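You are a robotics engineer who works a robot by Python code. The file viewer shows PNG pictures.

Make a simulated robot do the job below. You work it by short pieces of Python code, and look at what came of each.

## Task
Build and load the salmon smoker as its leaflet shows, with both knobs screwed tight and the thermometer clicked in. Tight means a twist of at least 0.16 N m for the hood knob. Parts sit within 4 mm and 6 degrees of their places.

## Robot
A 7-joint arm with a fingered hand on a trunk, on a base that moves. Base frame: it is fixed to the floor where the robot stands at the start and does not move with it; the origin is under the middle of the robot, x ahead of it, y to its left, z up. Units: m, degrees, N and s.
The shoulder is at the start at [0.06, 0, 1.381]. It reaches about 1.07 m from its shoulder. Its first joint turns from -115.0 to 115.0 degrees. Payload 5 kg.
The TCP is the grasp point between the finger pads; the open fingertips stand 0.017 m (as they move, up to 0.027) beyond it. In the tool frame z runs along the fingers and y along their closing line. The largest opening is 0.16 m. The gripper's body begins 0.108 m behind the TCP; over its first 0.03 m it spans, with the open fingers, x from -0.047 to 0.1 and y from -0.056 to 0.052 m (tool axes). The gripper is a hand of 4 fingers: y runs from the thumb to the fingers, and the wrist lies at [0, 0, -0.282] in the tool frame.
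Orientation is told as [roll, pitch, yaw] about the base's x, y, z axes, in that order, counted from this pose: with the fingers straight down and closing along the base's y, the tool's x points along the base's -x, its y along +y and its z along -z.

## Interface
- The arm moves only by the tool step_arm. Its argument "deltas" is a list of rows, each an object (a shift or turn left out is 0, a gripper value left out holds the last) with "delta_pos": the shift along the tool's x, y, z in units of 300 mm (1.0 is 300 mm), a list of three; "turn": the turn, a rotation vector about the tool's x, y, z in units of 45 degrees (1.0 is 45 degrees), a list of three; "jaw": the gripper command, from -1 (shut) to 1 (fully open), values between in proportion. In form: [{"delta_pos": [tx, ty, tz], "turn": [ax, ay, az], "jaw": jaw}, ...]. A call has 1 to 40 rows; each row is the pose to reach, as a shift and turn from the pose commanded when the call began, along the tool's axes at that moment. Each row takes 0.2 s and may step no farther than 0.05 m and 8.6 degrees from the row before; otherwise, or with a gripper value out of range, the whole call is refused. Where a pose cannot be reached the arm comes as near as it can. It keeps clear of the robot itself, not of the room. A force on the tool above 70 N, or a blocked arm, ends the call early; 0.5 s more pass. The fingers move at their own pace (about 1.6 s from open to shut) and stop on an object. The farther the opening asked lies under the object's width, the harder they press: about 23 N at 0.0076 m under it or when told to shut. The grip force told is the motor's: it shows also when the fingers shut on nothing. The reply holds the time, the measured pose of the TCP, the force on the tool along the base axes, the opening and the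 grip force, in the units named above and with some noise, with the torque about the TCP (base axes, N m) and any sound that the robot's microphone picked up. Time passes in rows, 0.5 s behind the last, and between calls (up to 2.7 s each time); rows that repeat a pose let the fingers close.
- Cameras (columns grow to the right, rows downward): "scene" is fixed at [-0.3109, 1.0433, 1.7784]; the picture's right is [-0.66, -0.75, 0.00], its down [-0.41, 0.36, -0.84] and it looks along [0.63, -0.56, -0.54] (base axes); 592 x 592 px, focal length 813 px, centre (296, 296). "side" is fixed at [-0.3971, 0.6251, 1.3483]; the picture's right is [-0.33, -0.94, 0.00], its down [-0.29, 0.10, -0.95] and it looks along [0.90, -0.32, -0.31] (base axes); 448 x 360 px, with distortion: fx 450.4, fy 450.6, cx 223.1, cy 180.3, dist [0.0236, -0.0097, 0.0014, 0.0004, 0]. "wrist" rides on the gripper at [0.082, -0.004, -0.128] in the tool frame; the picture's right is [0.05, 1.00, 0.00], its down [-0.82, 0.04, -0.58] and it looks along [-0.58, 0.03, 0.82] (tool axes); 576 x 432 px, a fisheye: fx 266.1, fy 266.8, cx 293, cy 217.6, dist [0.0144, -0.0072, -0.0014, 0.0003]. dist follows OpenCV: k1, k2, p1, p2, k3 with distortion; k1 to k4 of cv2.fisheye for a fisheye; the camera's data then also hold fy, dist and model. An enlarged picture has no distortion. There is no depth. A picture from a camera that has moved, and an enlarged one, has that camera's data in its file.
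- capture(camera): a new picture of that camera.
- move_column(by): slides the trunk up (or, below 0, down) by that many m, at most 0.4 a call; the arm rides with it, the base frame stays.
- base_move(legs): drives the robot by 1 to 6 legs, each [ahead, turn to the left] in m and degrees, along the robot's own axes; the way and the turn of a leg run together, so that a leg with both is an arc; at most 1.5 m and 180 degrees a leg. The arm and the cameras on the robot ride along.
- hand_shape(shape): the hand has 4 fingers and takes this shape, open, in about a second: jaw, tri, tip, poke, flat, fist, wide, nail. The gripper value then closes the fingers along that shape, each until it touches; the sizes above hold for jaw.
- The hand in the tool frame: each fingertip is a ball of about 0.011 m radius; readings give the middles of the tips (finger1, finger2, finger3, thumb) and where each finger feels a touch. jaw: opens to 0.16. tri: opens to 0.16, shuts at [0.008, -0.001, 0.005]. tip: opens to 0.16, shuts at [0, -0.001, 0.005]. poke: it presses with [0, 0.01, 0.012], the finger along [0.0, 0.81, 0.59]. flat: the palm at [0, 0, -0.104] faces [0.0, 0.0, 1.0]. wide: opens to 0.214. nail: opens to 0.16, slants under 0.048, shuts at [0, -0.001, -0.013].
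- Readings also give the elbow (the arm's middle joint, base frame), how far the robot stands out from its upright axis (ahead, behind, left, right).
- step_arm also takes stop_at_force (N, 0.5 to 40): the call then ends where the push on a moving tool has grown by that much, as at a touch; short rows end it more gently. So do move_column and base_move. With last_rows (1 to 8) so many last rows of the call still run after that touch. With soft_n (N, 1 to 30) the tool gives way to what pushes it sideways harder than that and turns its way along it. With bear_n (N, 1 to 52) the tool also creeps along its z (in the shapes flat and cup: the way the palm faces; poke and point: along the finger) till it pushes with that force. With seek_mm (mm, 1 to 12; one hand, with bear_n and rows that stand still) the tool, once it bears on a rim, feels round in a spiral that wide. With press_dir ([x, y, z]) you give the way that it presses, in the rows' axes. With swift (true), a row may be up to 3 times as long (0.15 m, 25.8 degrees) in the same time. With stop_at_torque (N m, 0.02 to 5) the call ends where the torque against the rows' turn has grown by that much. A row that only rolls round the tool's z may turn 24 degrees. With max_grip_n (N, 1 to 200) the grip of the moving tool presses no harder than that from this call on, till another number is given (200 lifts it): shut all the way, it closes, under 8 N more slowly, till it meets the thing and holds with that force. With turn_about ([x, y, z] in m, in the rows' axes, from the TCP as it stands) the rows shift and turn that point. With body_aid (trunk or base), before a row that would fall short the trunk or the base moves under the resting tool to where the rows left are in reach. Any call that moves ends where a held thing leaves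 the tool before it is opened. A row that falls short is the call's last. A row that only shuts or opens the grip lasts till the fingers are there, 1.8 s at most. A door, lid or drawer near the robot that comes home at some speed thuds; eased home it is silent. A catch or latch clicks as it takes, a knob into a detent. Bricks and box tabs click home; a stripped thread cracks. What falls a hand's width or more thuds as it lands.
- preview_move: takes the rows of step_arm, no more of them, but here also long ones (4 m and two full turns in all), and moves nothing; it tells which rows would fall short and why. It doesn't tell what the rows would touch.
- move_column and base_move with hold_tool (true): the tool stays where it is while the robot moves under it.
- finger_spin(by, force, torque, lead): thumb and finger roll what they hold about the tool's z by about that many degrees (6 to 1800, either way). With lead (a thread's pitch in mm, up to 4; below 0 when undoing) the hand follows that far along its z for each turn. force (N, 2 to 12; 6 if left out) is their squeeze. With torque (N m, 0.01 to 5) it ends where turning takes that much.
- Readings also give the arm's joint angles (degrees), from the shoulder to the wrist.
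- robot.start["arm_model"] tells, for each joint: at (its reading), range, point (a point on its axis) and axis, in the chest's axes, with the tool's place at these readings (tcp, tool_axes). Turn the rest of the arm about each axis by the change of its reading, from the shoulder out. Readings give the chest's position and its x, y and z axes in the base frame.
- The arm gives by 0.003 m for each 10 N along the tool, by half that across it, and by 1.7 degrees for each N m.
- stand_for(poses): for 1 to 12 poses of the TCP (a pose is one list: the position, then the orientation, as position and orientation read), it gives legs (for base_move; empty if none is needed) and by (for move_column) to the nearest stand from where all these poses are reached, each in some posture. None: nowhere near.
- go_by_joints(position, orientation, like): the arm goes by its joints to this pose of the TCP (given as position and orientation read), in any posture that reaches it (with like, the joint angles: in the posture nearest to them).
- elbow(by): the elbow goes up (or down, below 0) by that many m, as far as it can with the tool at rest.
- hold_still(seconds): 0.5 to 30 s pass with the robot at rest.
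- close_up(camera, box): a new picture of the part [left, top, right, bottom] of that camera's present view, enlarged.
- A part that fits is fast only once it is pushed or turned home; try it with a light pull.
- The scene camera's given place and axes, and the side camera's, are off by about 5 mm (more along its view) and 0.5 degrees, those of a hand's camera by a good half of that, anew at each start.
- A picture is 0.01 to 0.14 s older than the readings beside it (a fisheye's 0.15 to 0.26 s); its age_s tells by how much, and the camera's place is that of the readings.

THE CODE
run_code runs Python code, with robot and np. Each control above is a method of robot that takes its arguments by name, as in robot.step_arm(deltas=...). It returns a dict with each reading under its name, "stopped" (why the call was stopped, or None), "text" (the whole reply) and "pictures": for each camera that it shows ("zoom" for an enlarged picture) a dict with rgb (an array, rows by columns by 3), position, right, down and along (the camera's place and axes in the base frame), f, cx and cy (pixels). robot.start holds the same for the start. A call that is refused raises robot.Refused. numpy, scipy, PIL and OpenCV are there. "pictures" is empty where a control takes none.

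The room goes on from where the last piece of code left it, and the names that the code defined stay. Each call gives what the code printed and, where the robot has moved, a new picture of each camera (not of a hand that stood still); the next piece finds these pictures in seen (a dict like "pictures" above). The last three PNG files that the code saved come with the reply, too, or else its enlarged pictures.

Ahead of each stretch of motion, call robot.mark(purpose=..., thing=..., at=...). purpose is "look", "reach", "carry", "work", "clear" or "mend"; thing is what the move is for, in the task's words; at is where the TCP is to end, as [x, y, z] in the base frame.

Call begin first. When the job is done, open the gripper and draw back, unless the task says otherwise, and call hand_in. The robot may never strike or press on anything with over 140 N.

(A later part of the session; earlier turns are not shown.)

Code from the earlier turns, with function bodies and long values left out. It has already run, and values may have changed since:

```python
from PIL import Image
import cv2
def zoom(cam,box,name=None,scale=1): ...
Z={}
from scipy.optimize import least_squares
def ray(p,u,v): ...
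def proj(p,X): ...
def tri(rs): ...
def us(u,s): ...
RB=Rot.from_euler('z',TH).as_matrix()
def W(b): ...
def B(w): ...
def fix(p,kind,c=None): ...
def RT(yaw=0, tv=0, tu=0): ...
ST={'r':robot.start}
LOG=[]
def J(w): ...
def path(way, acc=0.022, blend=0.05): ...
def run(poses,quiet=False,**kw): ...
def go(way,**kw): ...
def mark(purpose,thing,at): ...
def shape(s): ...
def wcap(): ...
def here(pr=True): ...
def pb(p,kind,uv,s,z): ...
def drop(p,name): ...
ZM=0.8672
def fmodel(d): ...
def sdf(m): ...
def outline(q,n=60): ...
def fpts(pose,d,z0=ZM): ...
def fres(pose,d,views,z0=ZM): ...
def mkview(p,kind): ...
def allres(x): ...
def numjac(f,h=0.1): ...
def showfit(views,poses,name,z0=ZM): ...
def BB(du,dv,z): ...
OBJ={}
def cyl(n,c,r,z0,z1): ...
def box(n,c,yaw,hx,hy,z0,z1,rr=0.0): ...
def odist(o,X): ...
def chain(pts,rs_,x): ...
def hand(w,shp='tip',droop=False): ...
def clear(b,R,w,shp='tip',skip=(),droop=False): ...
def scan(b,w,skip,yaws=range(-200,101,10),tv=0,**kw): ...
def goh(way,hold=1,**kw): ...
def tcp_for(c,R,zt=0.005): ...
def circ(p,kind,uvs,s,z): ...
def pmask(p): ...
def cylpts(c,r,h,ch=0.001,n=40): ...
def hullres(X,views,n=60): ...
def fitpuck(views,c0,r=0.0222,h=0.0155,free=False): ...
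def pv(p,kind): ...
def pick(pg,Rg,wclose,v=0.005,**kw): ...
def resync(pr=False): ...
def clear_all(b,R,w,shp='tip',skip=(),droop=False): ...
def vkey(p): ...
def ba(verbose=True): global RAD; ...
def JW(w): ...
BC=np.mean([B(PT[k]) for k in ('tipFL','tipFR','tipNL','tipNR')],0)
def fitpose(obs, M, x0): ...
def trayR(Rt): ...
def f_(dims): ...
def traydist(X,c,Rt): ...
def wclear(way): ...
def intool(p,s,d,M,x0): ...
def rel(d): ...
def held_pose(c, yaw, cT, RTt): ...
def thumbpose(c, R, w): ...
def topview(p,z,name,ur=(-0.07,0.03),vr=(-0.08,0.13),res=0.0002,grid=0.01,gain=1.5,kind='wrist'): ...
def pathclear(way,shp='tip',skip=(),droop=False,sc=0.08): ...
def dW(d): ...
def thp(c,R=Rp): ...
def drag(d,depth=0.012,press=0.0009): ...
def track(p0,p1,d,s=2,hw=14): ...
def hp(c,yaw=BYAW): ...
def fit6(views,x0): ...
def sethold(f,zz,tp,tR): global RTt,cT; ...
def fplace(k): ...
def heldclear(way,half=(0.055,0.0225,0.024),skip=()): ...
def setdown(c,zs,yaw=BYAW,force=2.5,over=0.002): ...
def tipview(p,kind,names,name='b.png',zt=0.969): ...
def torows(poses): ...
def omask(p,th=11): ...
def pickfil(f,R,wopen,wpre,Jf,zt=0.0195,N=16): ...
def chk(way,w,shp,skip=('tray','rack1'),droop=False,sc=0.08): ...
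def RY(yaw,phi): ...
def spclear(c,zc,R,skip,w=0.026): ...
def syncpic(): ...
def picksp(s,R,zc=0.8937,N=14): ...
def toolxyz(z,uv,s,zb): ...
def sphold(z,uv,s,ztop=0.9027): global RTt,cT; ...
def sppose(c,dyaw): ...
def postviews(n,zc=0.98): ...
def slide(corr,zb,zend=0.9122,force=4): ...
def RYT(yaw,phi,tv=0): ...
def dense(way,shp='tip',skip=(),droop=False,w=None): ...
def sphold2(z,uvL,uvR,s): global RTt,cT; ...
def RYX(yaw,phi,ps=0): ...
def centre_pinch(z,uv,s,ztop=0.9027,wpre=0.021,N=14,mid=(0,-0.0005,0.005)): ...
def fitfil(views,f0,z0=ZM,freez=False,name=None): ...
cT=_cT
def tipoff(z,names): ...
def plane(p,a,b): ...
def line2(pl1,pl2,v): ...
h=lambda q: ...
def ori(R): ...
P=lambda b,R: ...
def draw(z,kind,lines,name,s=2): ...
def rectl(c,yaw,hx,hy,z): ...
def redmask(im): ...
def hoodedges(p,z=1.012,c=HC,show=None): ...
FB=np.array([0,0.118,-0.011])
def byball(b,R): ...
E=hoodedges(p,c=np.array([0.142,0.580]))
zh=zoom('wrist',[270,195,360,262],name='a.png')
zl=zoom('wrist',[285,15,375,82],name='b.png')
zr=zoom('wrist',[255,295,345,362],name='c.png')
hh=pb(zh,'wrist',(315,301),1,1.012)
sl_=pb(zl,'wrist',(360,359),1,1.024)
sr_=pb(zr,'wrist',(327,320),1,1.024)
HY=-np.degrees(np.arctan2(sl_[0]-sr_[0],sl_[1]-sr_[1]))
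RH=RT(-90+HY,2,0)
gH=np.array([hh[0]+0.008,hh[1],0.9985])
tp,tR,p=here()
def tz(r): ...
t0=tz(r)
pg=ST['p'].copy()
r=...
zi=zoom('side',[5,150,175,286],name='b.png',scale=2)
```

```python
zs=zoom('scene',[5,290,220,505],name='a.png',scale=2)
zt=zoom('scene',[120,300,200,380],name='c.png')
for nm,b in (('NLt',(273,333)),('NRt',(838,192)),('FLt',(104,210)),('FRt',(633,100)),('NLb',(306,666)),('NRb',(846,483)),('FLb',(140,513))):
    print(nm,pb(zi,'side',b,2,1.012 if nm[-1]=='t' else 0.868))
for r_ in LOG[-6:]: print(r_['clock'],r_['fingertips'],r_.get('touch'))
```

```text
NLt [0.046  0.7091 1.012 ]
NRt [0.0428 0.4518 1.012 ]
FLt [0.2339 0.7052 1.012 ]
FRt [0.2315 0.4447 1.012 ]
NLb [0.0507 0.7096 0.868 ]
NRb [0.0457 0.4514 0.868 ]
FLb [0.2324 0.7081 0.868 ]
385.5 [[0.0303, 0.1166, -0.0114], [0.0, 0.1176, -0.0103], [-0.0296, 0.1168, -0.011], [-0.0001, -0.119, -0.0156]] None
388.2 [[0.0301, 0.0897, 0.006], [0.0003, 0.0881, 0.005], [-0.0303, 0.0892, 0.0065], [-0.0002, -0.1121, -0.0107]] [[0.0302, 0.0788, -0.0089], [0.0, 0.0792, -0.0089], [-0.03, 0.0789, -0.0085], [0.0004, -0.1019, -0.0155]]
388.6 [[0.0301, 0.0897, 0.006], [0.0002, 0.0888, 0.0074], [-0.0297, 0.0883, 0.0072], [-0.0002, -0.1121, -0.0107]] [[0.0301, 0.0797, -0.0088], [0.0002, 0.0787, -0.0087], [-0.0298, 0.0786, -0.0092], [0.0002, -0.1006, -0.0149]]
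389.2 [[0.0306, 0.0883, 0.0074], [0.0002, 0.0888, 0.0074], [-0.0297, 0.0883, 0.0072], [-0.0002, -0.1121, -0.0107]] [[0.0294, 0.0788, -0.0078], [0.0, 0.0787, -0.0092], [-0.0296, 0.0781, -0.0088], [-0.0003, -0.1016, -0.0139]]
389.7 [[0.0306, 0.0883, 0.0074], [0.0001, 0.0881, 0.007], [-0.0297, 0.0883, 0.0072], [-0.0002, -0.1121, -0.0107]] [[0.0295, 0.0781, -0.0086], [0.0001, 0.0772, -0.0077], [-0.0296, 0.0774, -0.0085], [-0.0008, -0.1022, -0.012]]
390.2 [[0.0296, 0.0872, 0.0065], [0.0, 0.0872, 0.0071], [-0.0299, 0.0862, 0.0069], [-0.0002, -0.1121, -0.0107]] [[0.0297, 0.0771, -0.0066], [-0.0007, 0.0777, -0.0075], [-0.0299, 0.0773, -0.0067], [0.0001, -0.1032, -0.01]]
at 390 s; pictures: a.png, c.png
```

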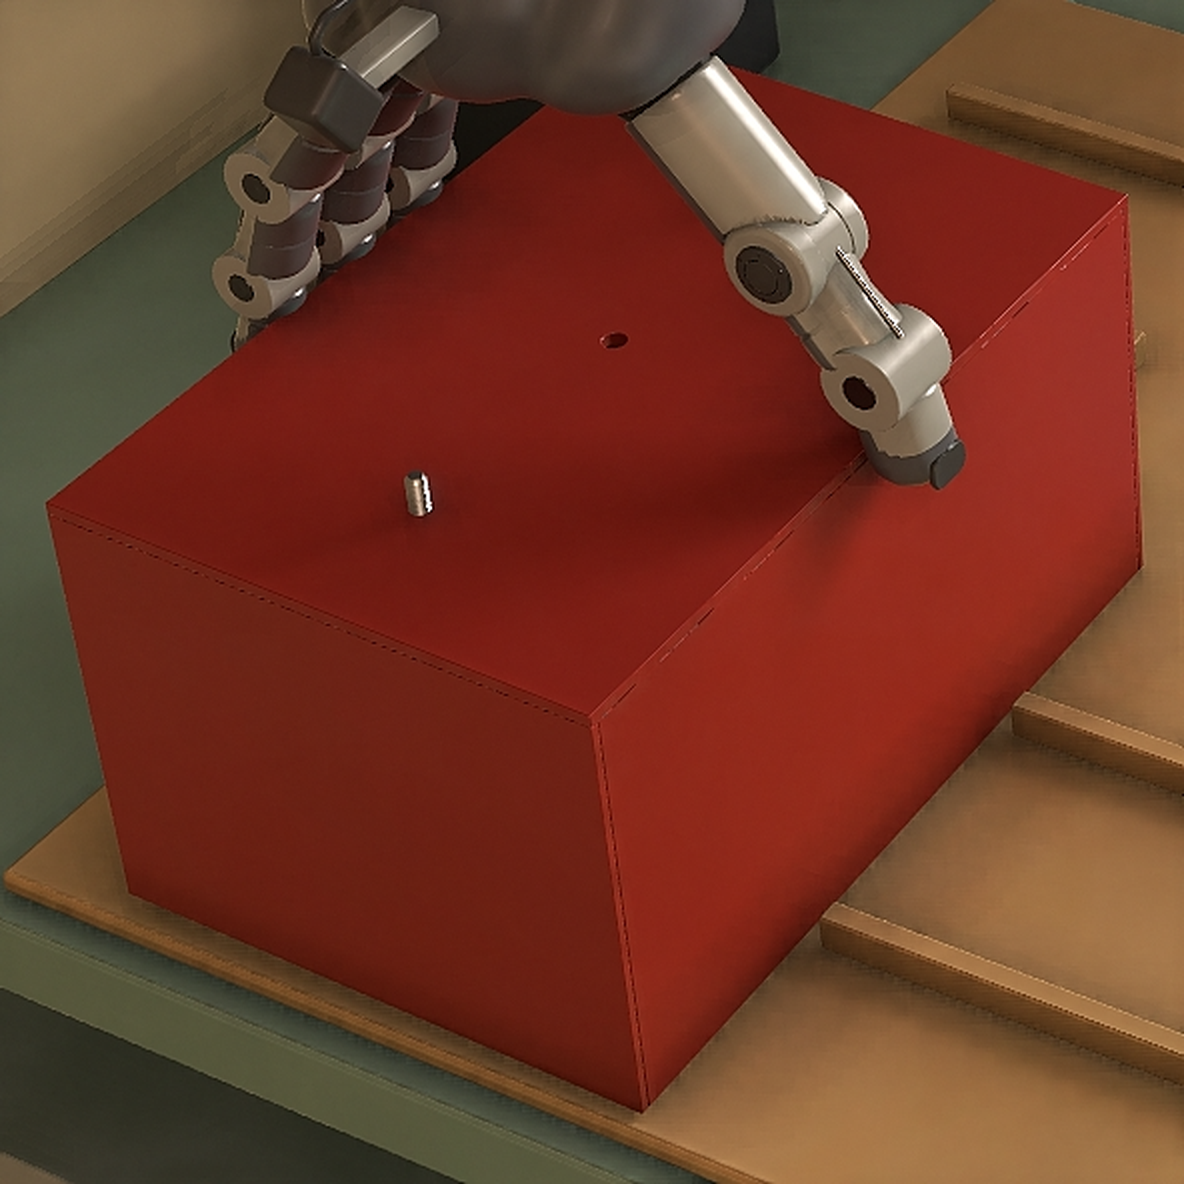

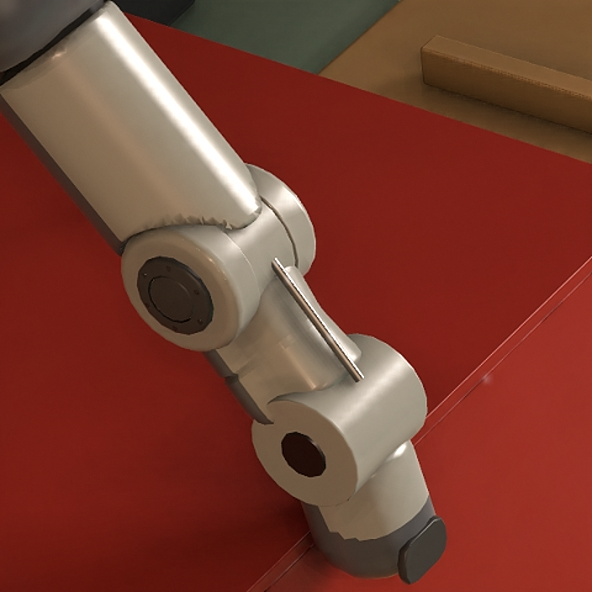

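```python
mark('mend','hood',pg+[0,0,0.002])
r=run([(pg+[0,0,0.005],ST['R'],-1),(pg+[0,0,0.002],ST['R'],-1),(pg+[0,0,0.002],ST['R'],1.0)])
tp,tR,p=here(); print(r['fingertips'],r.get('touch'))
zh=zoom('wrist',[228,185,318,252],name='a.png'); zl=zoom('wrist',[228,15,318,82],name='b.png'); zr=zoom('wrist',[228,285,318,352],name='c.png')
```

```text
t 392.0 B [0.1481 0.5795 0.9982] yaw -90.3 z [ 0.03   0.007 -1.   ] F [-0.1, -0.5, 0.7] T [0.03, 0.02, -0.02] w 0.2128 gf 0.1 stop None
   q [-5.0, 56.5, -12.0, 58.0, -11.3, 76.4, 9.0] elb [-0.19  0.39  1.4 ] chestz 1.2198 ["joints allow a turn about the tool's z of: [200.0, -200.0]", 'stops so far: 1']
actual B [0.1468 0.5803 0.9991] yaw -90.34 z [ 0.0307  0.0034 -0.9995]  cmd [0.148  0.58   1.0005]
[[0.0303, 0.1177, -0.0116], [0.0, 0.1184, -0.0114], [-0.0308, 0.1179, -0.0111], [-0.0002, -0.1193, -0.0158]] None
at 392 s; pictures: scene, wrist, side, a.png, b.png, c.png
```

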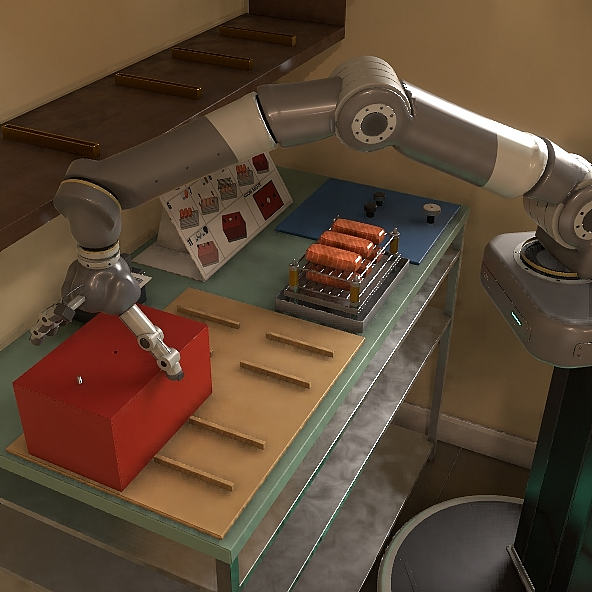

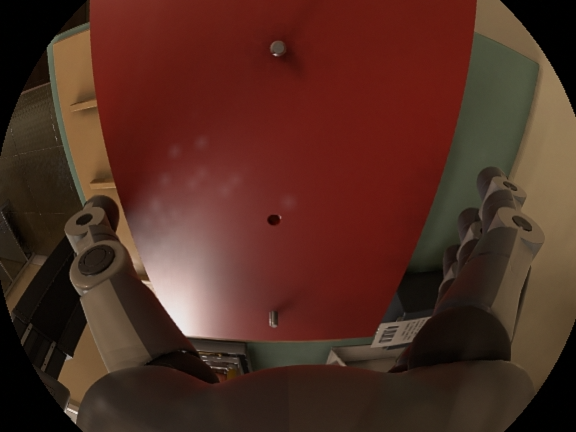

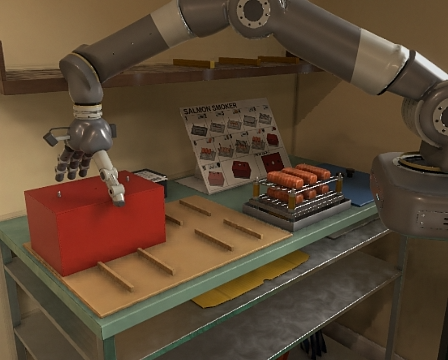

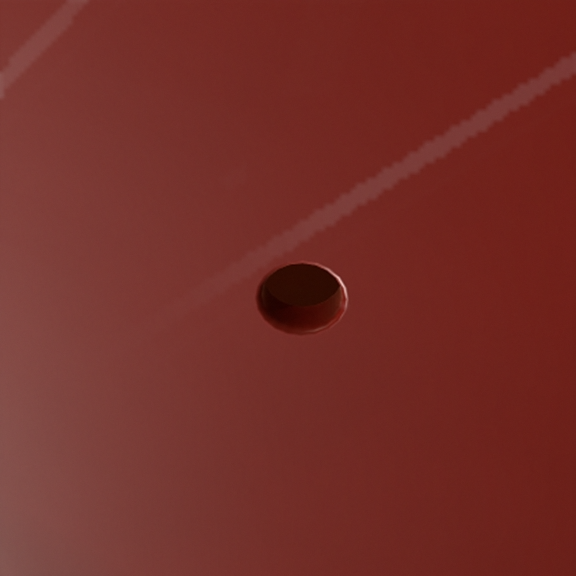

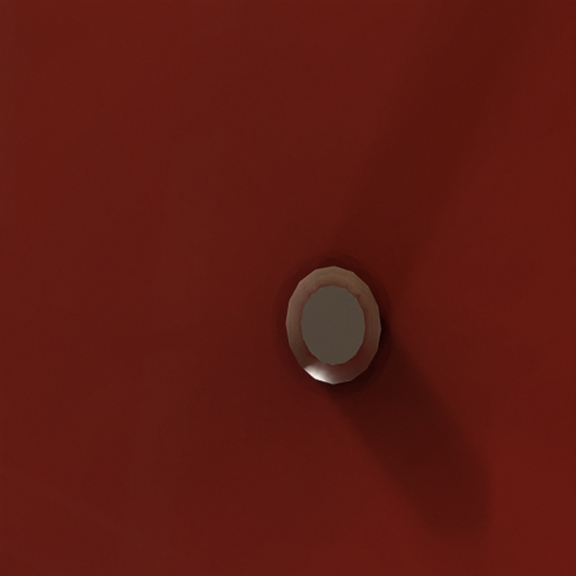

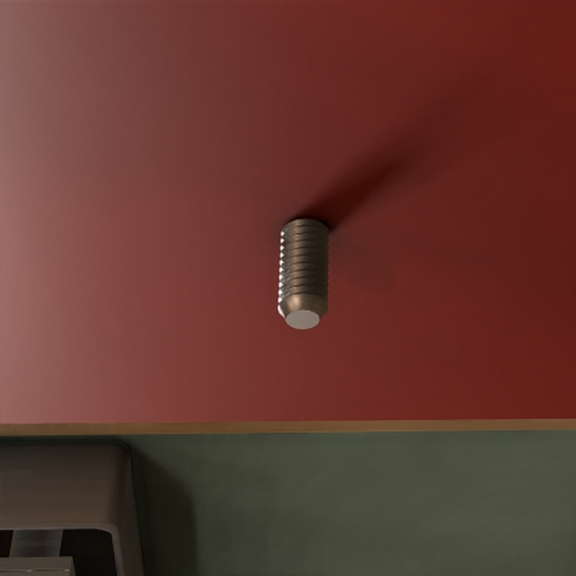

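```python
hh=pb(zh,'wrist',(302,298),1,1.012); sl_=pb(zl,'wrist',(333,325),1,1.024); sr_=pb(zr,'wrist',(302,319),1,1.024); print(hh,sl_,sr_,pb(zr,'wrist',(304,229),1,1.012))
HY=-np.degrees(np.arctan2(sl_[0]-sr_[0],sl_[1]-sr_[1])); print(HY); HOLE0=hh.copy()
box('hood',hh[:2],HY,0.09,0.13,0.868,1.012,0.0)
Z['kn_sc']=zoom('scene',[352,178,402,228],name='a.png'); Z['th_sc']=zoom('scene',[408,190,456,238],name='b.png'); Z['kn_si']=zoom('side',[325,158,385,206],name='c.png',scale=2)
```

```text
[0.136  0.5792 1.012 ] [0.1368 0.6645 1.024 ] [0.1351 0.4937 1.024 ] [0.135  0.4939 1.012 ]
-0.5545212142275296
at 392 s; pictures: a.png, b.png, c.png
```

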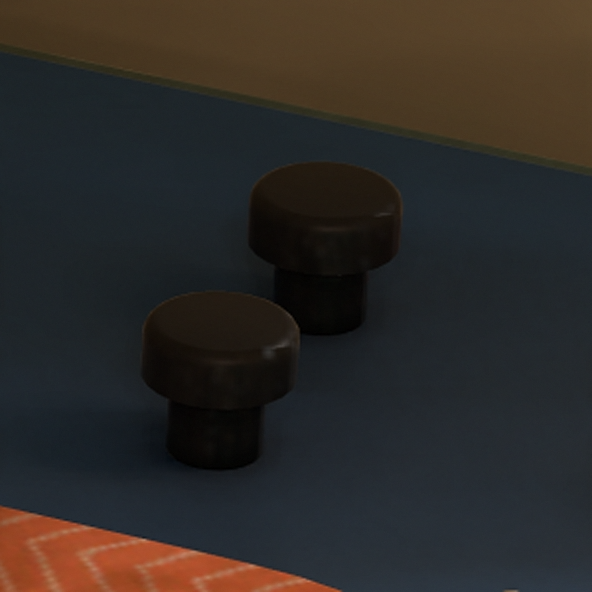

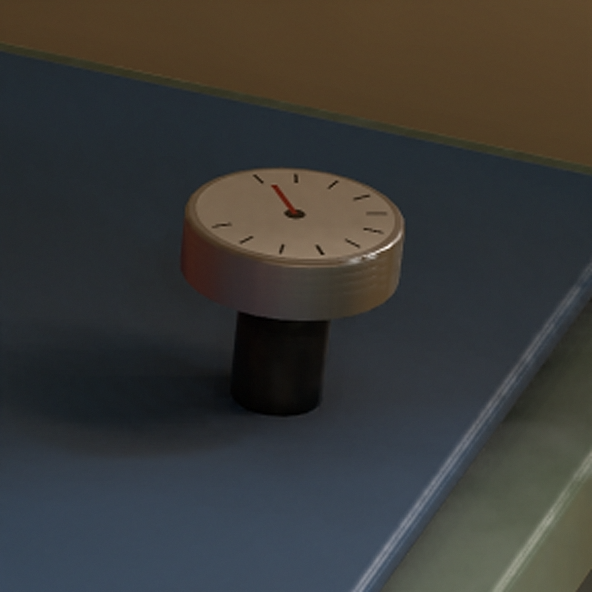

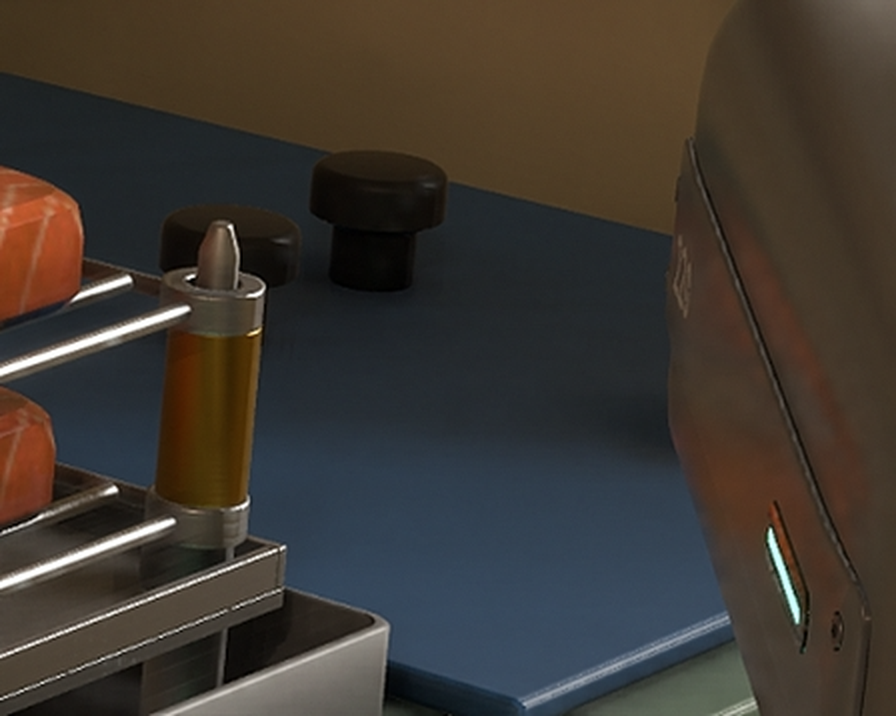

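```python
def circ(c,r,z,n=40): return [[c[0]+r*np.cos(a),c[1]+r*np.sin(a),z] for a in np.linspace(0,2*np.pi,n)]
def knobl(c,z0,rh=0.016,rn=0.0095,hn=0.016,ht=0.029): return [(circ(c,rn,z0),(0,255,0)),(circ(c,rh,z0+hn),(0,255,255)),(circ(c,rh-0.0015,z0+ht),(255,255,0))]
ks=fix(Z['kn_sc'],'scene'); ki=fix(Z['kn_si'],'side')
X,e=tri([ray(ks,326,194),ray(ki,us(379,2),us(168,2))]); print('kn2 top',B(X),e)
print('kn1 top',pb(Z['kn_sc'],'scene',(221,322),1,B(X)[2]), 'base',pb(Z['kn_sc'],'scene',(214,447),1,ZM), 'kn2 base',pb(Z['kn_sc'],'scene',(320,313),1,ZM))
k1=pb(Z['kn_sc'],'scene',(214,447),1,ZM); k2=pb(Z['kn_sc'],'scene',(320,313),1,ZM)
s_=1000*np.dot(W(k1)-ks['position'],ks['along'])/ks['f']; print('mm/px',s_,'head',157*s_,'neck',95*s_)
draw(Z['kn_sc'],'scene',knobl(k1,ZM)+knobl(k2,ZM),'a.png')
for k_,uv in ((Z['kn_a'],(447,313)),(Z['kn_b'],(440,328))): print('kn1 wrist',pb(k_,'wrist',uv,1,0.896))
for k_,uv in ((Z['kn_a'],(138,285)),(Z['kn_b'],(130,298))): print('kn2 wrist',pb(k_,'wrist',uv,1,0.896))
```

```text
kn2 top [ 0.049  -0.3601  0.8952] [0.00015807795840181075, 0.0001580779584017727]
kn1 top [ 0.0468 -0.2951  0.8952] base [ 0.0463 -0.2943  0.8672] kn2 base [ 0.0489 -0.3615  0.8672]
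mm/px 0.20512917678159628 head 32.205280754710614 neck 19.487271794251647
kn1 wrist [ 0.0465 -0.2929  0.896 ]
kn1 wrist [ 0.0461 -0.2937  0.896 ]
kn2 wrist [ 0.0492 -0.359   0.896 ]
kn2 wrist [ 0.048  -0.3601  0.896 ]
at 392 s; pictures: a.png
```

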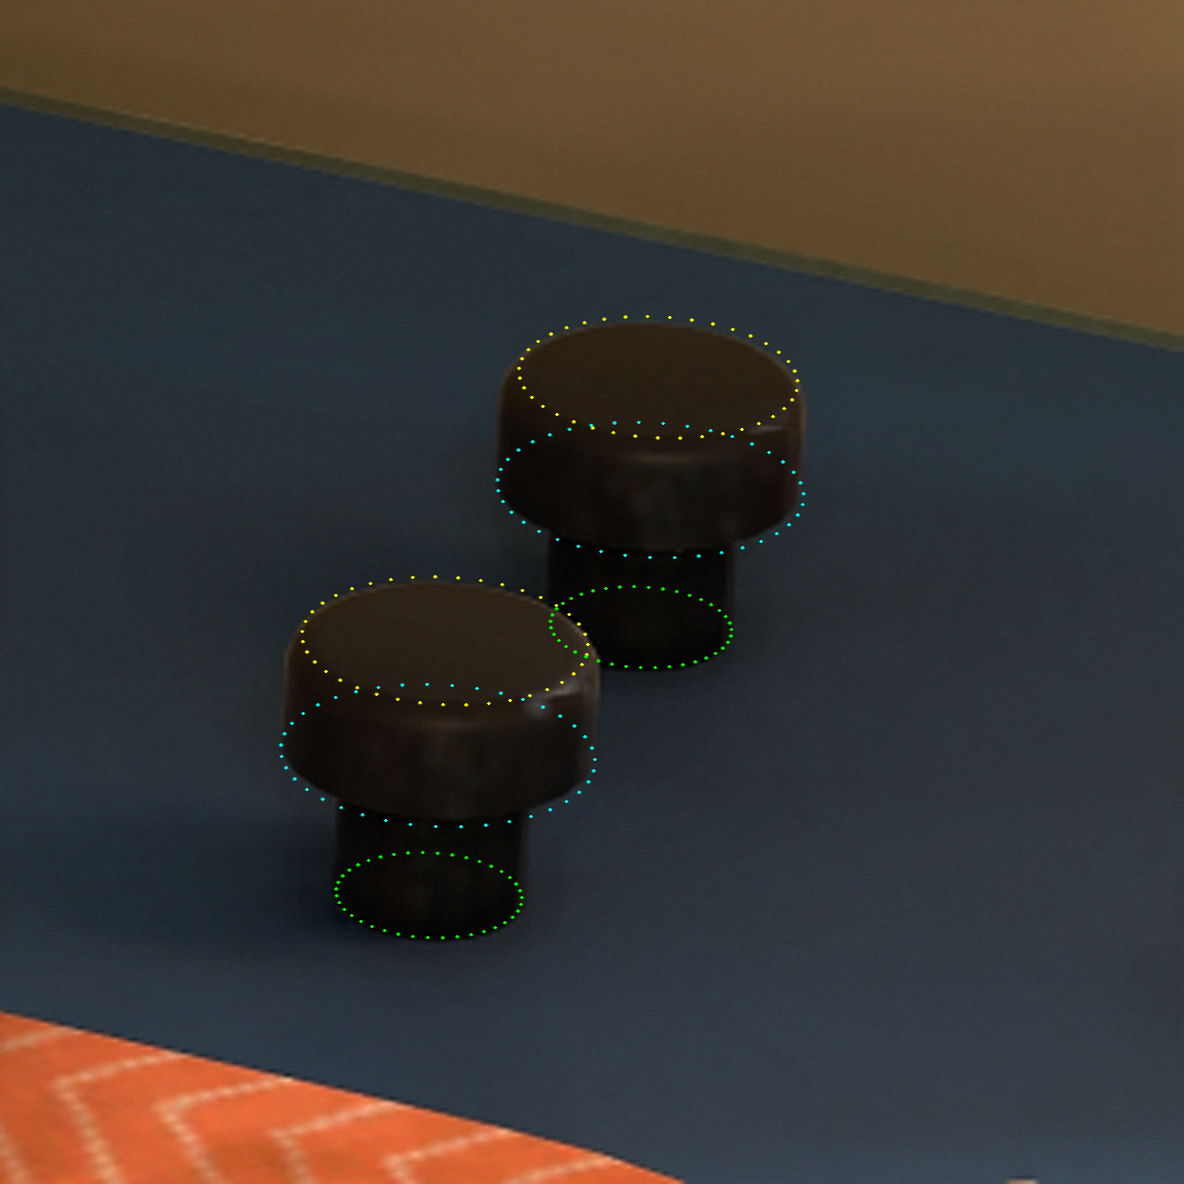

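```python
resync()
mark('clear','hood',W([0.12,0.56,1.055]))
r=go([dict(p=W([0.143,0.579,1.035]),b=0.012,v=0.02),dict(p=W([0.12,0.56,1.055]),R=RT(-90))])
K1=np.array([0.0463,-0.2936]); K2=np.array([0.0488,-0.360])
mark('reach','first knob',W([*K1,0.8942]))
shape('tip')
way=[dict(p=W([0.05,0.2,1.06]),jaw=J(0.10),b=0.1),dict(p=W([K1[0],K1[1]+0.03,1.04]),jaw=J(0.055),b=0.09),dict(p=W([*K1,0.96]),jaw=J(0.05),b=0.02),dict(p=W([*K1,0.925]),v=0.02)]
print(dense(way,'tip')); 
pv=robot.preview_move(deltas=torows(path(way)))['text']; print(pv[:200])
if 'every row is in reach' in pv:
    r=goh(way,1); tp,tR,p=here()
    z=zoom('wrist',[243,150,343,250],name='a.png')
```

```text
t 393.4 B [0.1218 0.5582 1.0544] yaw -90.3 z [ 0.003  0.002 -1.   ] F [-0.2, 0.2, -0.6] T [0.01, 0.02, 0.0] w 0.2129 gf 0.1 stop None
   q [-5.4, 48.2, -12.4, 64.9, -12.7, 79.9, 6.8] elb [-0.21  0.37  1.45] chestz 1.2198 ["joints allow a turn about the tool's z of: [240.0, -200.0]", 'stops so far: 1']
None 0.1602 [[0.0308, 0.1225, -0.0118], [-0.0006, 0.093, 0.0059], [-0.03, 0.1244, -0.0147], [-0.0007, -0.0935, 0.0034]]
[('kn1', 20.1), ('hood', 26.8), ('f2R', 54.0), ('f2M', 56.6)]
every row is in reach
fingertips at the last pose, as now bent (base frame): [[0.988, -0.196, 0.939], [0.972, -0.235, 0.921], [1.013, -0.251, 0.942], [0.8, -0.306, 0.923]]
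t 399.6 B [ 0.0432 -0.2942  0.9267] yaw -90.1 z [-0.    -0.002 -1.   ] F [-0.1, -0.6, 0.1] T [-0.01, -0.04, 0.02] w 0.0497 gf 0.2 stop None
   q [68.3, 55.6, -17.9, 73.0, 0.9, 63.4, -70.5] elb [-0.17 -0.03  1.41] chestz 1.2198 ["joints allow a turn about the tool's z of: [290.0, -130.0]", 'stops so far: 1']
actual B [ 0.0439 -0.2943  0.9267] yaw -90.11 z [-0.0002 -0.0047 -1.    ]  cmd [ 0.0463 -0.2936  0.925 ]
at 400 s; pictures: scene, wrist, side, a.png
```

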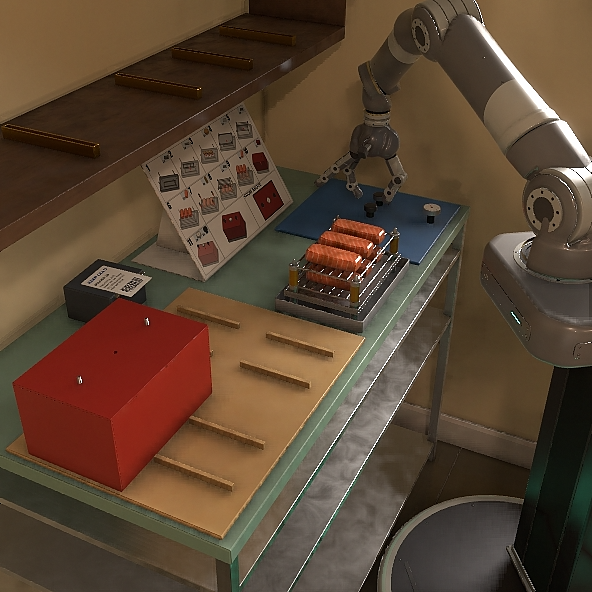

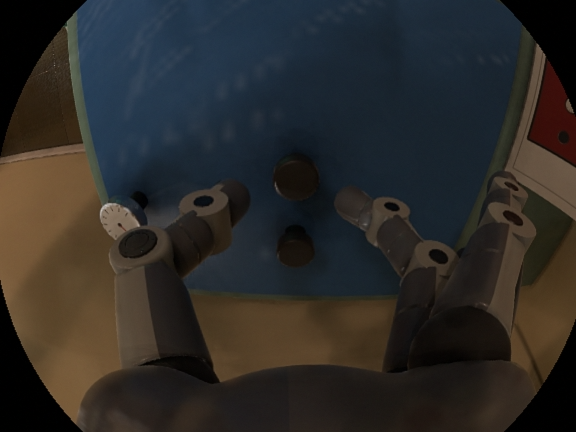

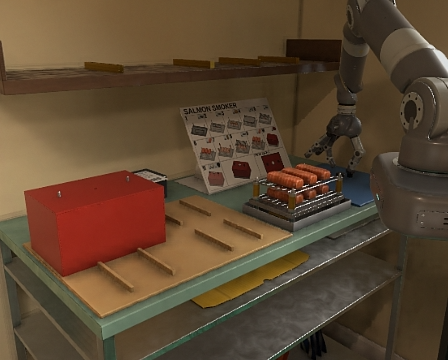

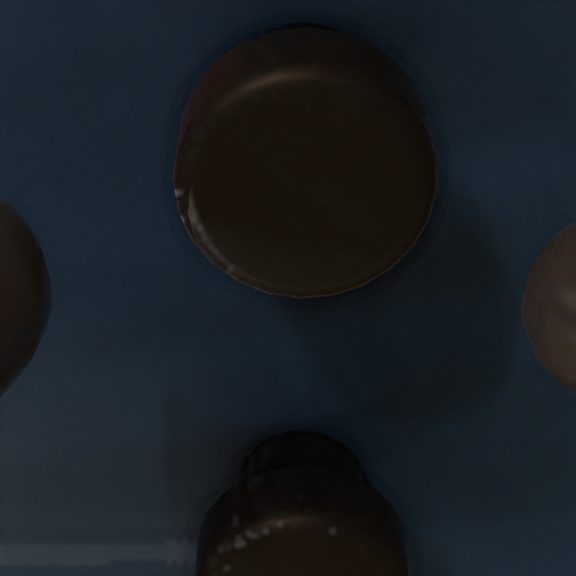

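```python
def revpts(prof,n=72):
    a=np.linspace(0,2*np.pi,n,endpoint=False); return np.array([[r*np.cos(t),r*np.sin(t),h] for r,h in prof for t in a])
KP=revpts([(0.014,0.028),(0.0154,0.0274),(0.016,0.026),(0.016,0.018),(0.0154,0.0166),(0.014,0.016)])
def edgepts(F,c,r0,r1,angs):
    F=cv2.GaussianBlur(F.astype(np.float32),(0,0),1.2); out=[]
    for a in np.radians(angs):
        s=np.arange(r0,r1,0.25); x=(c[0]+s*np.cos(a)).astype(np.float32); y=(c[1]+s*np.sin(a)).astype(np.float32)
        v=cv2.remap(F,x[None],y[None],cv2.INTER_LINEAR)[0]; k=np.gradient(v).argmin(); out.append((x[k],y[k]))
    return np.array(out)
def fitsil(z,kind,pts,P,x0,free=(0,1),name=None,Rm=None):
    q=fix(z,kind); x0=np.array(x0,float); PP=P if Rm is None else P@Rm.T
    def res(d):
        x=x0.copy(); x[list(free)]+=d*0.001
        hull=cv2.convexHull(proj(q,W(PP+x)).astype(np.float32))[:,0].astype(float)
        e=np.roll(hull,-1,0)-hull; L=np.linalg.norm(e,axis=1); m=L>1e-3; n=np.stack([e[m,1],-e[m,0]],1)/L[m,None]; h0=hull[m]
        sg=np.sign(((h0-hull.mean(0))*n).sum(1)); n*=sg[:,None]
        return ((pts[:,None]-h0[None])*n[None]).sum(2).max(1)
    rr=least_squares(res,np.zeros(len(free)),jac=lambda d:np.stack([(res(d+0.05*e)-res(d-0.05*e))/0.1 for e in np.eye(len(free))],1),loss='cauchy',f_scale=1.5)
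    x=x0.copy(); x[list(free)]+=rr.x*0.001; print('fit',x,'res px med %.1f mean %.1f'%(np.median(np.abs(rr.fun)),np.median(rr.fun)))
    if name:
        im=np.clip(z['rgb']*2.0,0,255).astype(np.uint8).copy(); hull=cv2.convexHull(proj(q,W(PP+x)).astype(np.float32))
        for x_,y_ in hull[:,0]: cv2.circle(im,(int(round(x_)),int(round(y_))),1,(0,255,0),-1)
        for x_,y_ in pts: cv2.circle(im,(int(round(x_)),int(round(y_))),1,(255,0,255),-1)
        Image.fromarray(im).save(name)
    return x
rgb=z['rgb'].astype(float)
pts=edgepts(rgb[...,0]-rgb[...,2],(305,165),105,155,np.arange(-50,231,10))
k=fitsil(z,'wrist',pts,KP,[*K1,ZM],name='a.png'); k3=fitsil(z,'wrist',pts,KP,[*K1,ZM],free=(0,1,2))
```

```text
fit [ 0.0456 -0.2956  0.8672] res px med 0.7 mean 0.7
fit [ 0.0455 -0.2945  0.8689] res px med 0.3 mean -0.0
at 400 s; pictures: a.png
```

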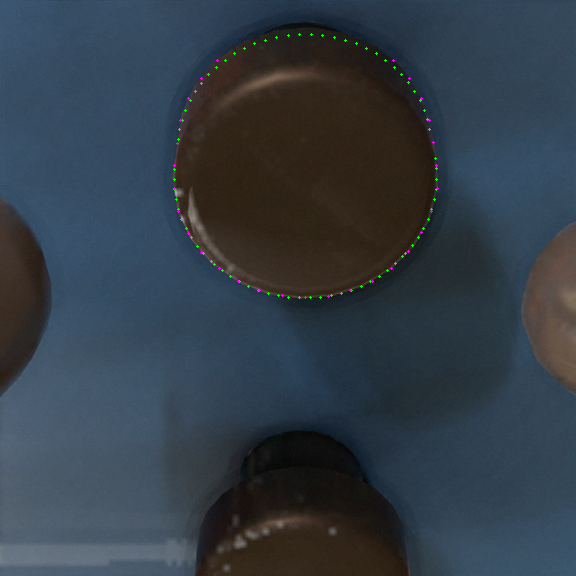

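```python
resync(); Rk=RT(-90)
pgk=W([0.0461,-0.2950,ZM+0.022+0.005])
r=go([dict(p=pgk+[0,0,0.014],R=Rk,v=0.01,b=0.004),dict(p=pgk,v=0.005)],stop_at_force=4)
tp,tR,p=here(); print(r['fingertips'],r.get('touch'))
z=zoom('wrist',[243,150,343,250]); Z['k1pre']=z
def knobfit(z,x0,name='a.png',free=(0,1),F=None,angs=np.arange(-50,231,10)):
    q=fix(z,'wrist'); cc=proj(q,W(np.array(x0)+[0,0,0.024]))[0]; rr=np.linalg.norm(proj(q,W(np.array(x0)+[0.016,0,0.024]))[0]-cc)
    rgb=z['rgb'].astype(float)
    pts=edgepts(rgb[...,0]-rgb[...,2] if F is None else F(rgb),cc,rr*0.8,rr*1.2,angs)
    return fitsil(z,'wrist',pts,KP,x0,free,name)
k=knobfit(z,[0.0456,-0.295,ZM]); k3=knobfit(z,k,None,(0,1,2))
print('in tool',tR.T@(W(k+[0,0,0.022])-tp),tR.T@(W(k3+[0,0,0.022])-tp))
```

```text
t 401.5 B [ 0.0472 -0.2953  0.8958] yaw -90.1 z [-0.    -0.002 -1.   ] F [0.3, -0.3, 0.5] T [-0.01, -0.05, -0.01] w 0.0497 gf 0.1 stop None
   q [68.8, 58.9, -17.1, 71.5, 2.1, 61.0, -69.7] elb [-0.16 -0.03  1.39] chestz 1.2198 ["joints allow a turn about the tool's z of: [280.0, -130.0]", 'stops so far: 1']
actual B [ 0.0488 -0.2946  0.8944] yaw -90.09 z [ 0.0007 -0.0026 -1.    ]  cmd [ 0.0461 -0.295   0.8942]
[[0.0301, 0.1251, -0.0147], [-0.0003, 0.0349, 0.0059], [-0.0301, 0.1251, -0.0153], [0.0003, -0.0382, 0.0038]] None
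fit [ 0.0465 -0.2952  0.8672] res px med 1.0 mean 0.9
fit [ 0.0465 -0.2935  0.8693] res px med 0.5 mean -0.0
in tool [-0.0006 -0.0024  0.0052] [ 0.0011 -0.0024  0.003 ]
at 401 s; pictures: scene, wrist, side, a.png
```

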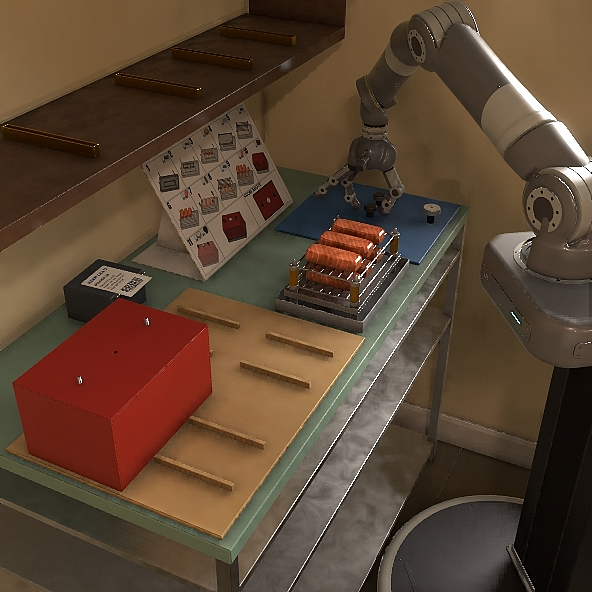

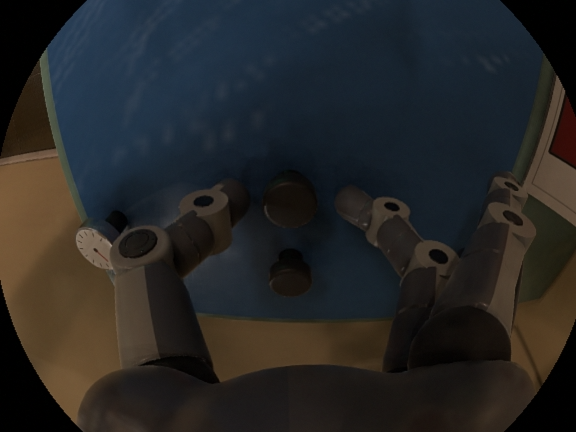

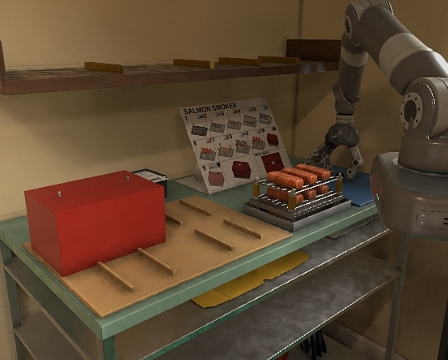

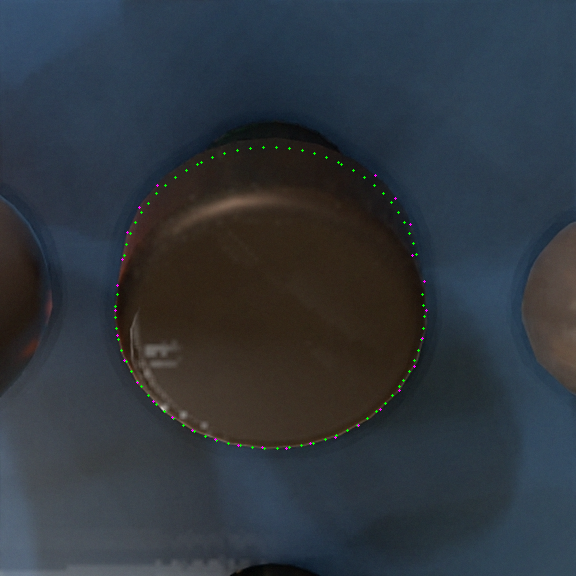

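```python
p1=ST['p']+ST['R']@np.array([-0.0003,-0.0015,0.0])
r=run([(p1,ST['R'],J(0.038)),(p1,ST['R'],J(0.038)),(p1,ST['R'],-1),(p1,ST['R'],-1)],max_grip_n=12); print(r['fingertips'],r.get('touch'))
tp,tR,p=here()
z=zoom('wrist',[243,150,343,250]); Z['k1in']=z
KP=revpts([(0.0142,0.028),(0.0156,0.0274),(0.0162,0.026),(0.0162,0.0165),(0.0157,0.016)])
ANG=np.r_[np.arange(40,141,8),np.arange(-65,-39,8),np.arange(220,246,8)]
k=knobfit(z,k,angs=ANG)
print('in tool',tR.T@(W(k+[0,0,0.022])-tp))
```

```text
t 403.6 B [ 0.0463 -0.2957  0.8943] yaw -90.1 z [-0.    -0.002 -1.   ] F [0.6, -0.5, 0.0] T [-0.01, 0.01, -0.02] w 0.0275 gf 11.7 stop None
   q [68.8, 58.8, -17.1, 71.9, 2.2, 60.7, -69.7] elb [-0.16 -0.03  1.39] chestz 1.2198 ['mean force: [-0.1, -0.13, 0.05]', 'touch: [-, [0.0005, 0.0153, 0.0065], -, [0.0008, -0.0155, 0.0055]]', "joints allow a turn about the tool's z of: [280.0, -130.0]", 'stops so far: 1']
[[0.0301, 0.1081, -0.0012], [0.0001, 0.0232, 0.006], [-0.0296, 0.1064, 0.0003], [0.0, -0.0256, 0.0033]] [None, [0.0005, 0.0153, 0.0065], None, [0.0008, -0.0155, 0.0055]]
actual B [ 0.0462 -0.295   0.8944] yaw -90.04 z [-0.0013 -0.004  -1.    ]  cmd [ 0.0446 -0.2953  0.8942]
fit [ 0.0454 -0.2956  0.8672] res px med 0.3 mean 0.2
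in tool [-0.0006 -0.0008  0.0052]
at 404 s; pictures: scene, wrist, side, a.png
```

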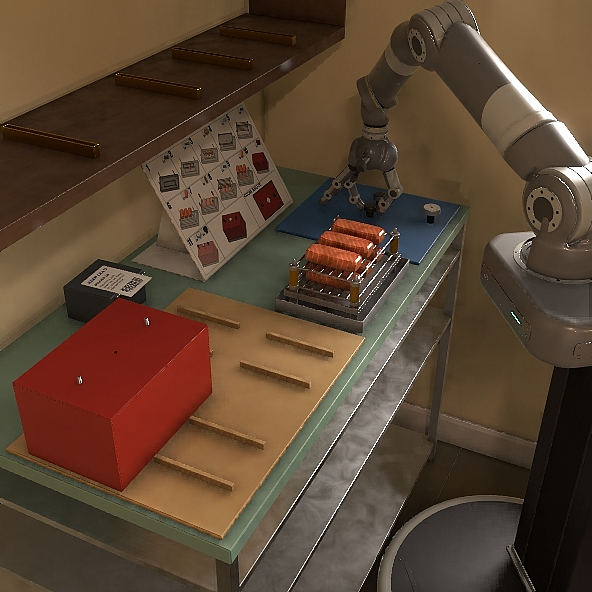

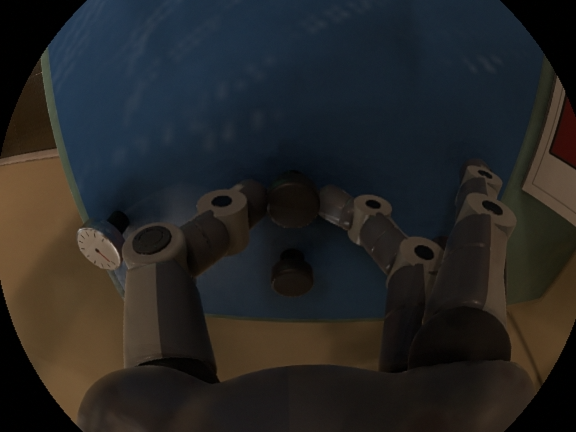

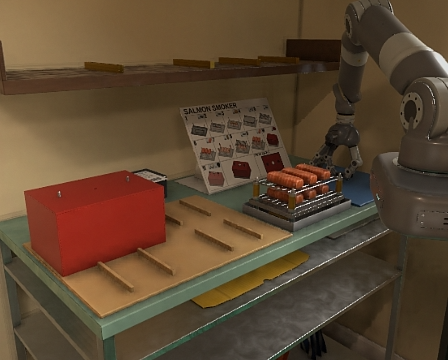

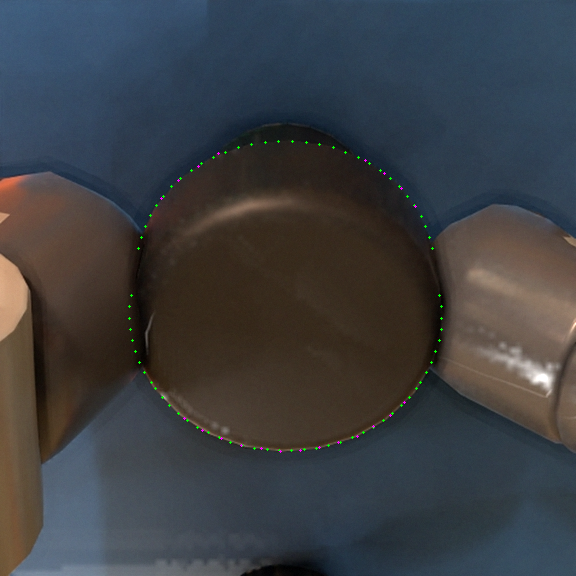

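```python
sethold([k[0],k[1],0],ZM,tp,tR); del OBJ['kn1']
SR=sr_[:2].copy(); SL=sl_[:2].copy()
resync()
way=[dict(**hp([k[0],k[1],0.93],0),v=0.02,b=0.02),dict(**hp([k[0],k[1]+0.06,1.045],0),b=0.08),dict(**hp([0.09,0.25,1.06],0),b=0.1),dict(**hp([SR[0],SR[1]-0.03,1.052],0),b=0.02),dict(**hp([SR[0],SR[1]-0.004,1.044],0),v=0.012)]
print(dense(way,'tip',w=0.032,droop=True)); heldclear(way,half=(0.016,0.016,0.028))
mark('carry','first knob',hp([*SR,1.02],0)['p'])
r=goh(way,1); print(r['fingertips'],r.get('touch'))
tp,tR,p=here()
z=zoom('wrist',[243,135,343,235],name='a.png'); zh=zoom('wrist',[250,30,340,97],name='b.png'); zi=zoom('side',[90,130,170,194],name='c.png',scale=2)
```

```text
in tool [-0.0005 -0.0007  0.0272]
[('shelf', 9.0), ('kn2', 40.6)]
held clearance [('kn2', np.float64(29.6)), ('hood', np.float64(32.0)), ('f2R', np.float64(74.6)), ('f2M', np.float64(77.8))]
t 409.1 B [0.1358 0.4905 1.0756] yaw -90.1 z [-0.002  0.003 -1.   ] F [-0.2, 0.1, 0.9] T [0.03, 0.0, 0.01] w 0.0273 gf 11.9 stop None
   q [-0.6, 43.3, -12.9, 70.8, -12.6, 79.1, 0.8] elb [-0.21  0.33  1.48] chestz 1.2208 ['touch: [-, [0.0013, 0.0141, 0.0066], -, [0.0018, -0.0158, 0.0048]]', "joints allow a turn about the tool's z of: [250.0, -190.0]", 'stops so far: 1']
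[[0.0296, 0.1002, 0.0031], [0.0001, 0.0232, 0.006], [-0.0296, 0.0943, 0.0046], [0.0, -0.0256, 0.0033]] [None, [0.0013, 0.0141, 0.0066], None, [0.0018, -0.0158, 0.0048]]
actual B [0.1356 0.4897 1.0757] yaw -89.96 z [-0.0014  0.0004 -1.    ]  cmd [0.1359 0.4903 1.0712]
at 409 s; pictures: scene, wrist, side, a.png, b.png, c.png
```

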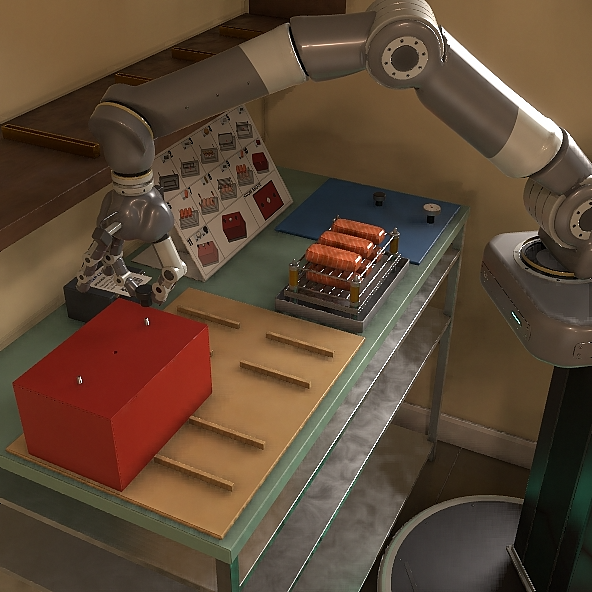

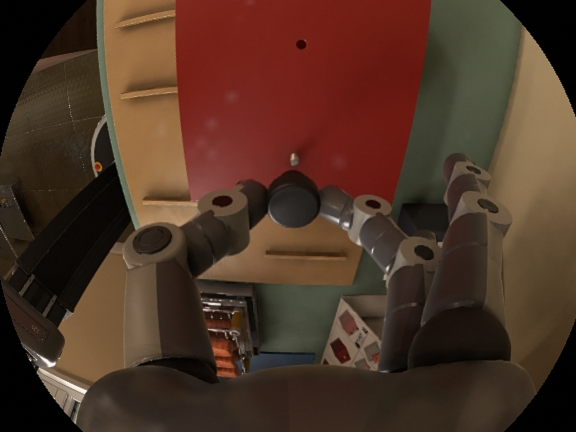

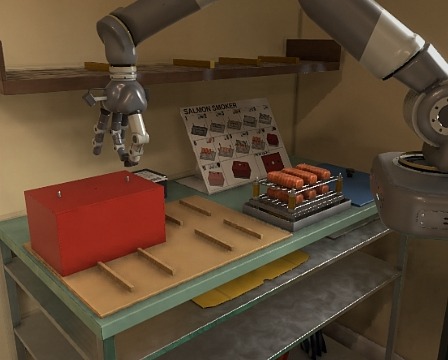

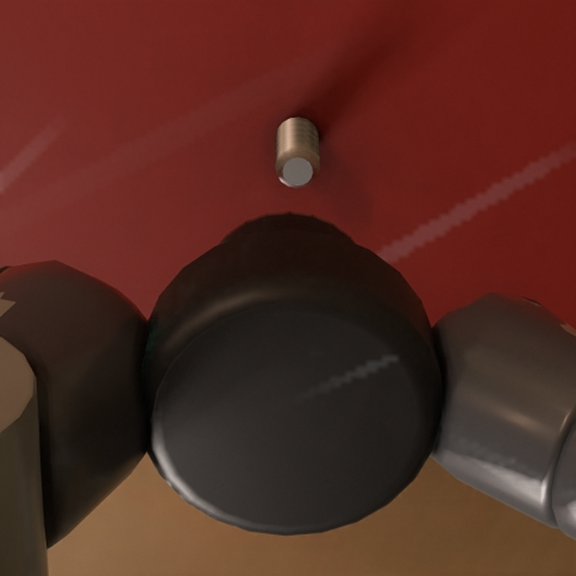

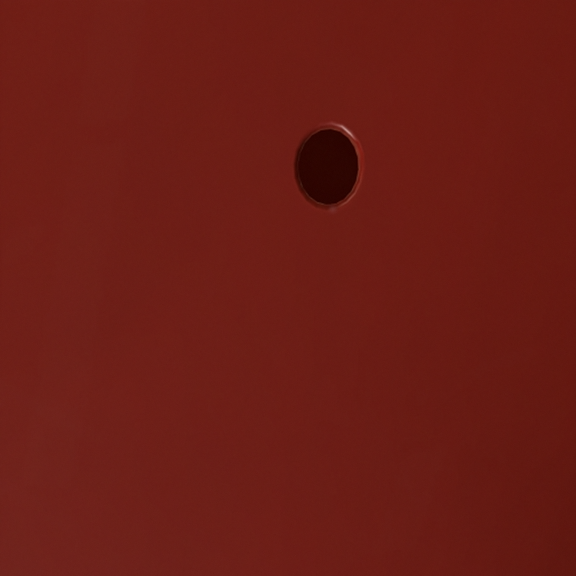

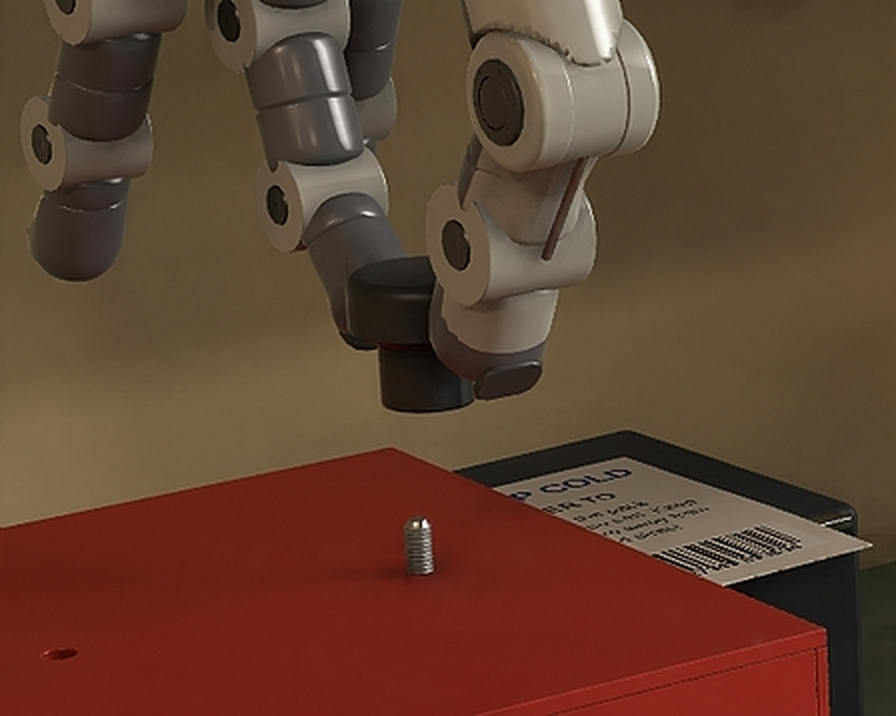

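```python
st=pb(z,'wrist',(297,171.5),1,1.024); hh=pb(zh,'wrist',(330,166),1,1.012); print('stud',st,'hole',hh)
kb=B(tp+tR@cT)
ANG2=np.r_[np.arange(35,146,8),np.arange(-65,-39,8),np.arange(220,246,8)]
k=knobfit(z,kb,angs=ANG2,F=lambda c:-(c[...,0]-c[...,2]))
print('pred',kb,'in tool',tR.T@(W(k)-tp))
zs=zoom('scene',[115,270,179,334],name='b.png')
ks=fix(zs,'scene'); ki=fix(zi,'side')
print('side: stud',pb(zi,'side',(418,521),2,1.024))
draw(zi,'side',[(circ(k,0.00975,k[2]),(0,255,0)),(circ(st,0.002,1.024,12),(0,255,0))],'c.png')
```

```text
stud [0.1362 0.4939 1.024 ] hole [0.1371 0.5786 1.012 ]
fit [0.1352 0.4891 1.0485] res px med 0.4 mean -0.2
pred [0.1348 0.4892 1.0485] in tool [-0.0006 -0.0004  0.0272]
side: stud [0.1343 0.4957 1.024 ]
at 409 s; pictures: a.png, b.png, c.png
```

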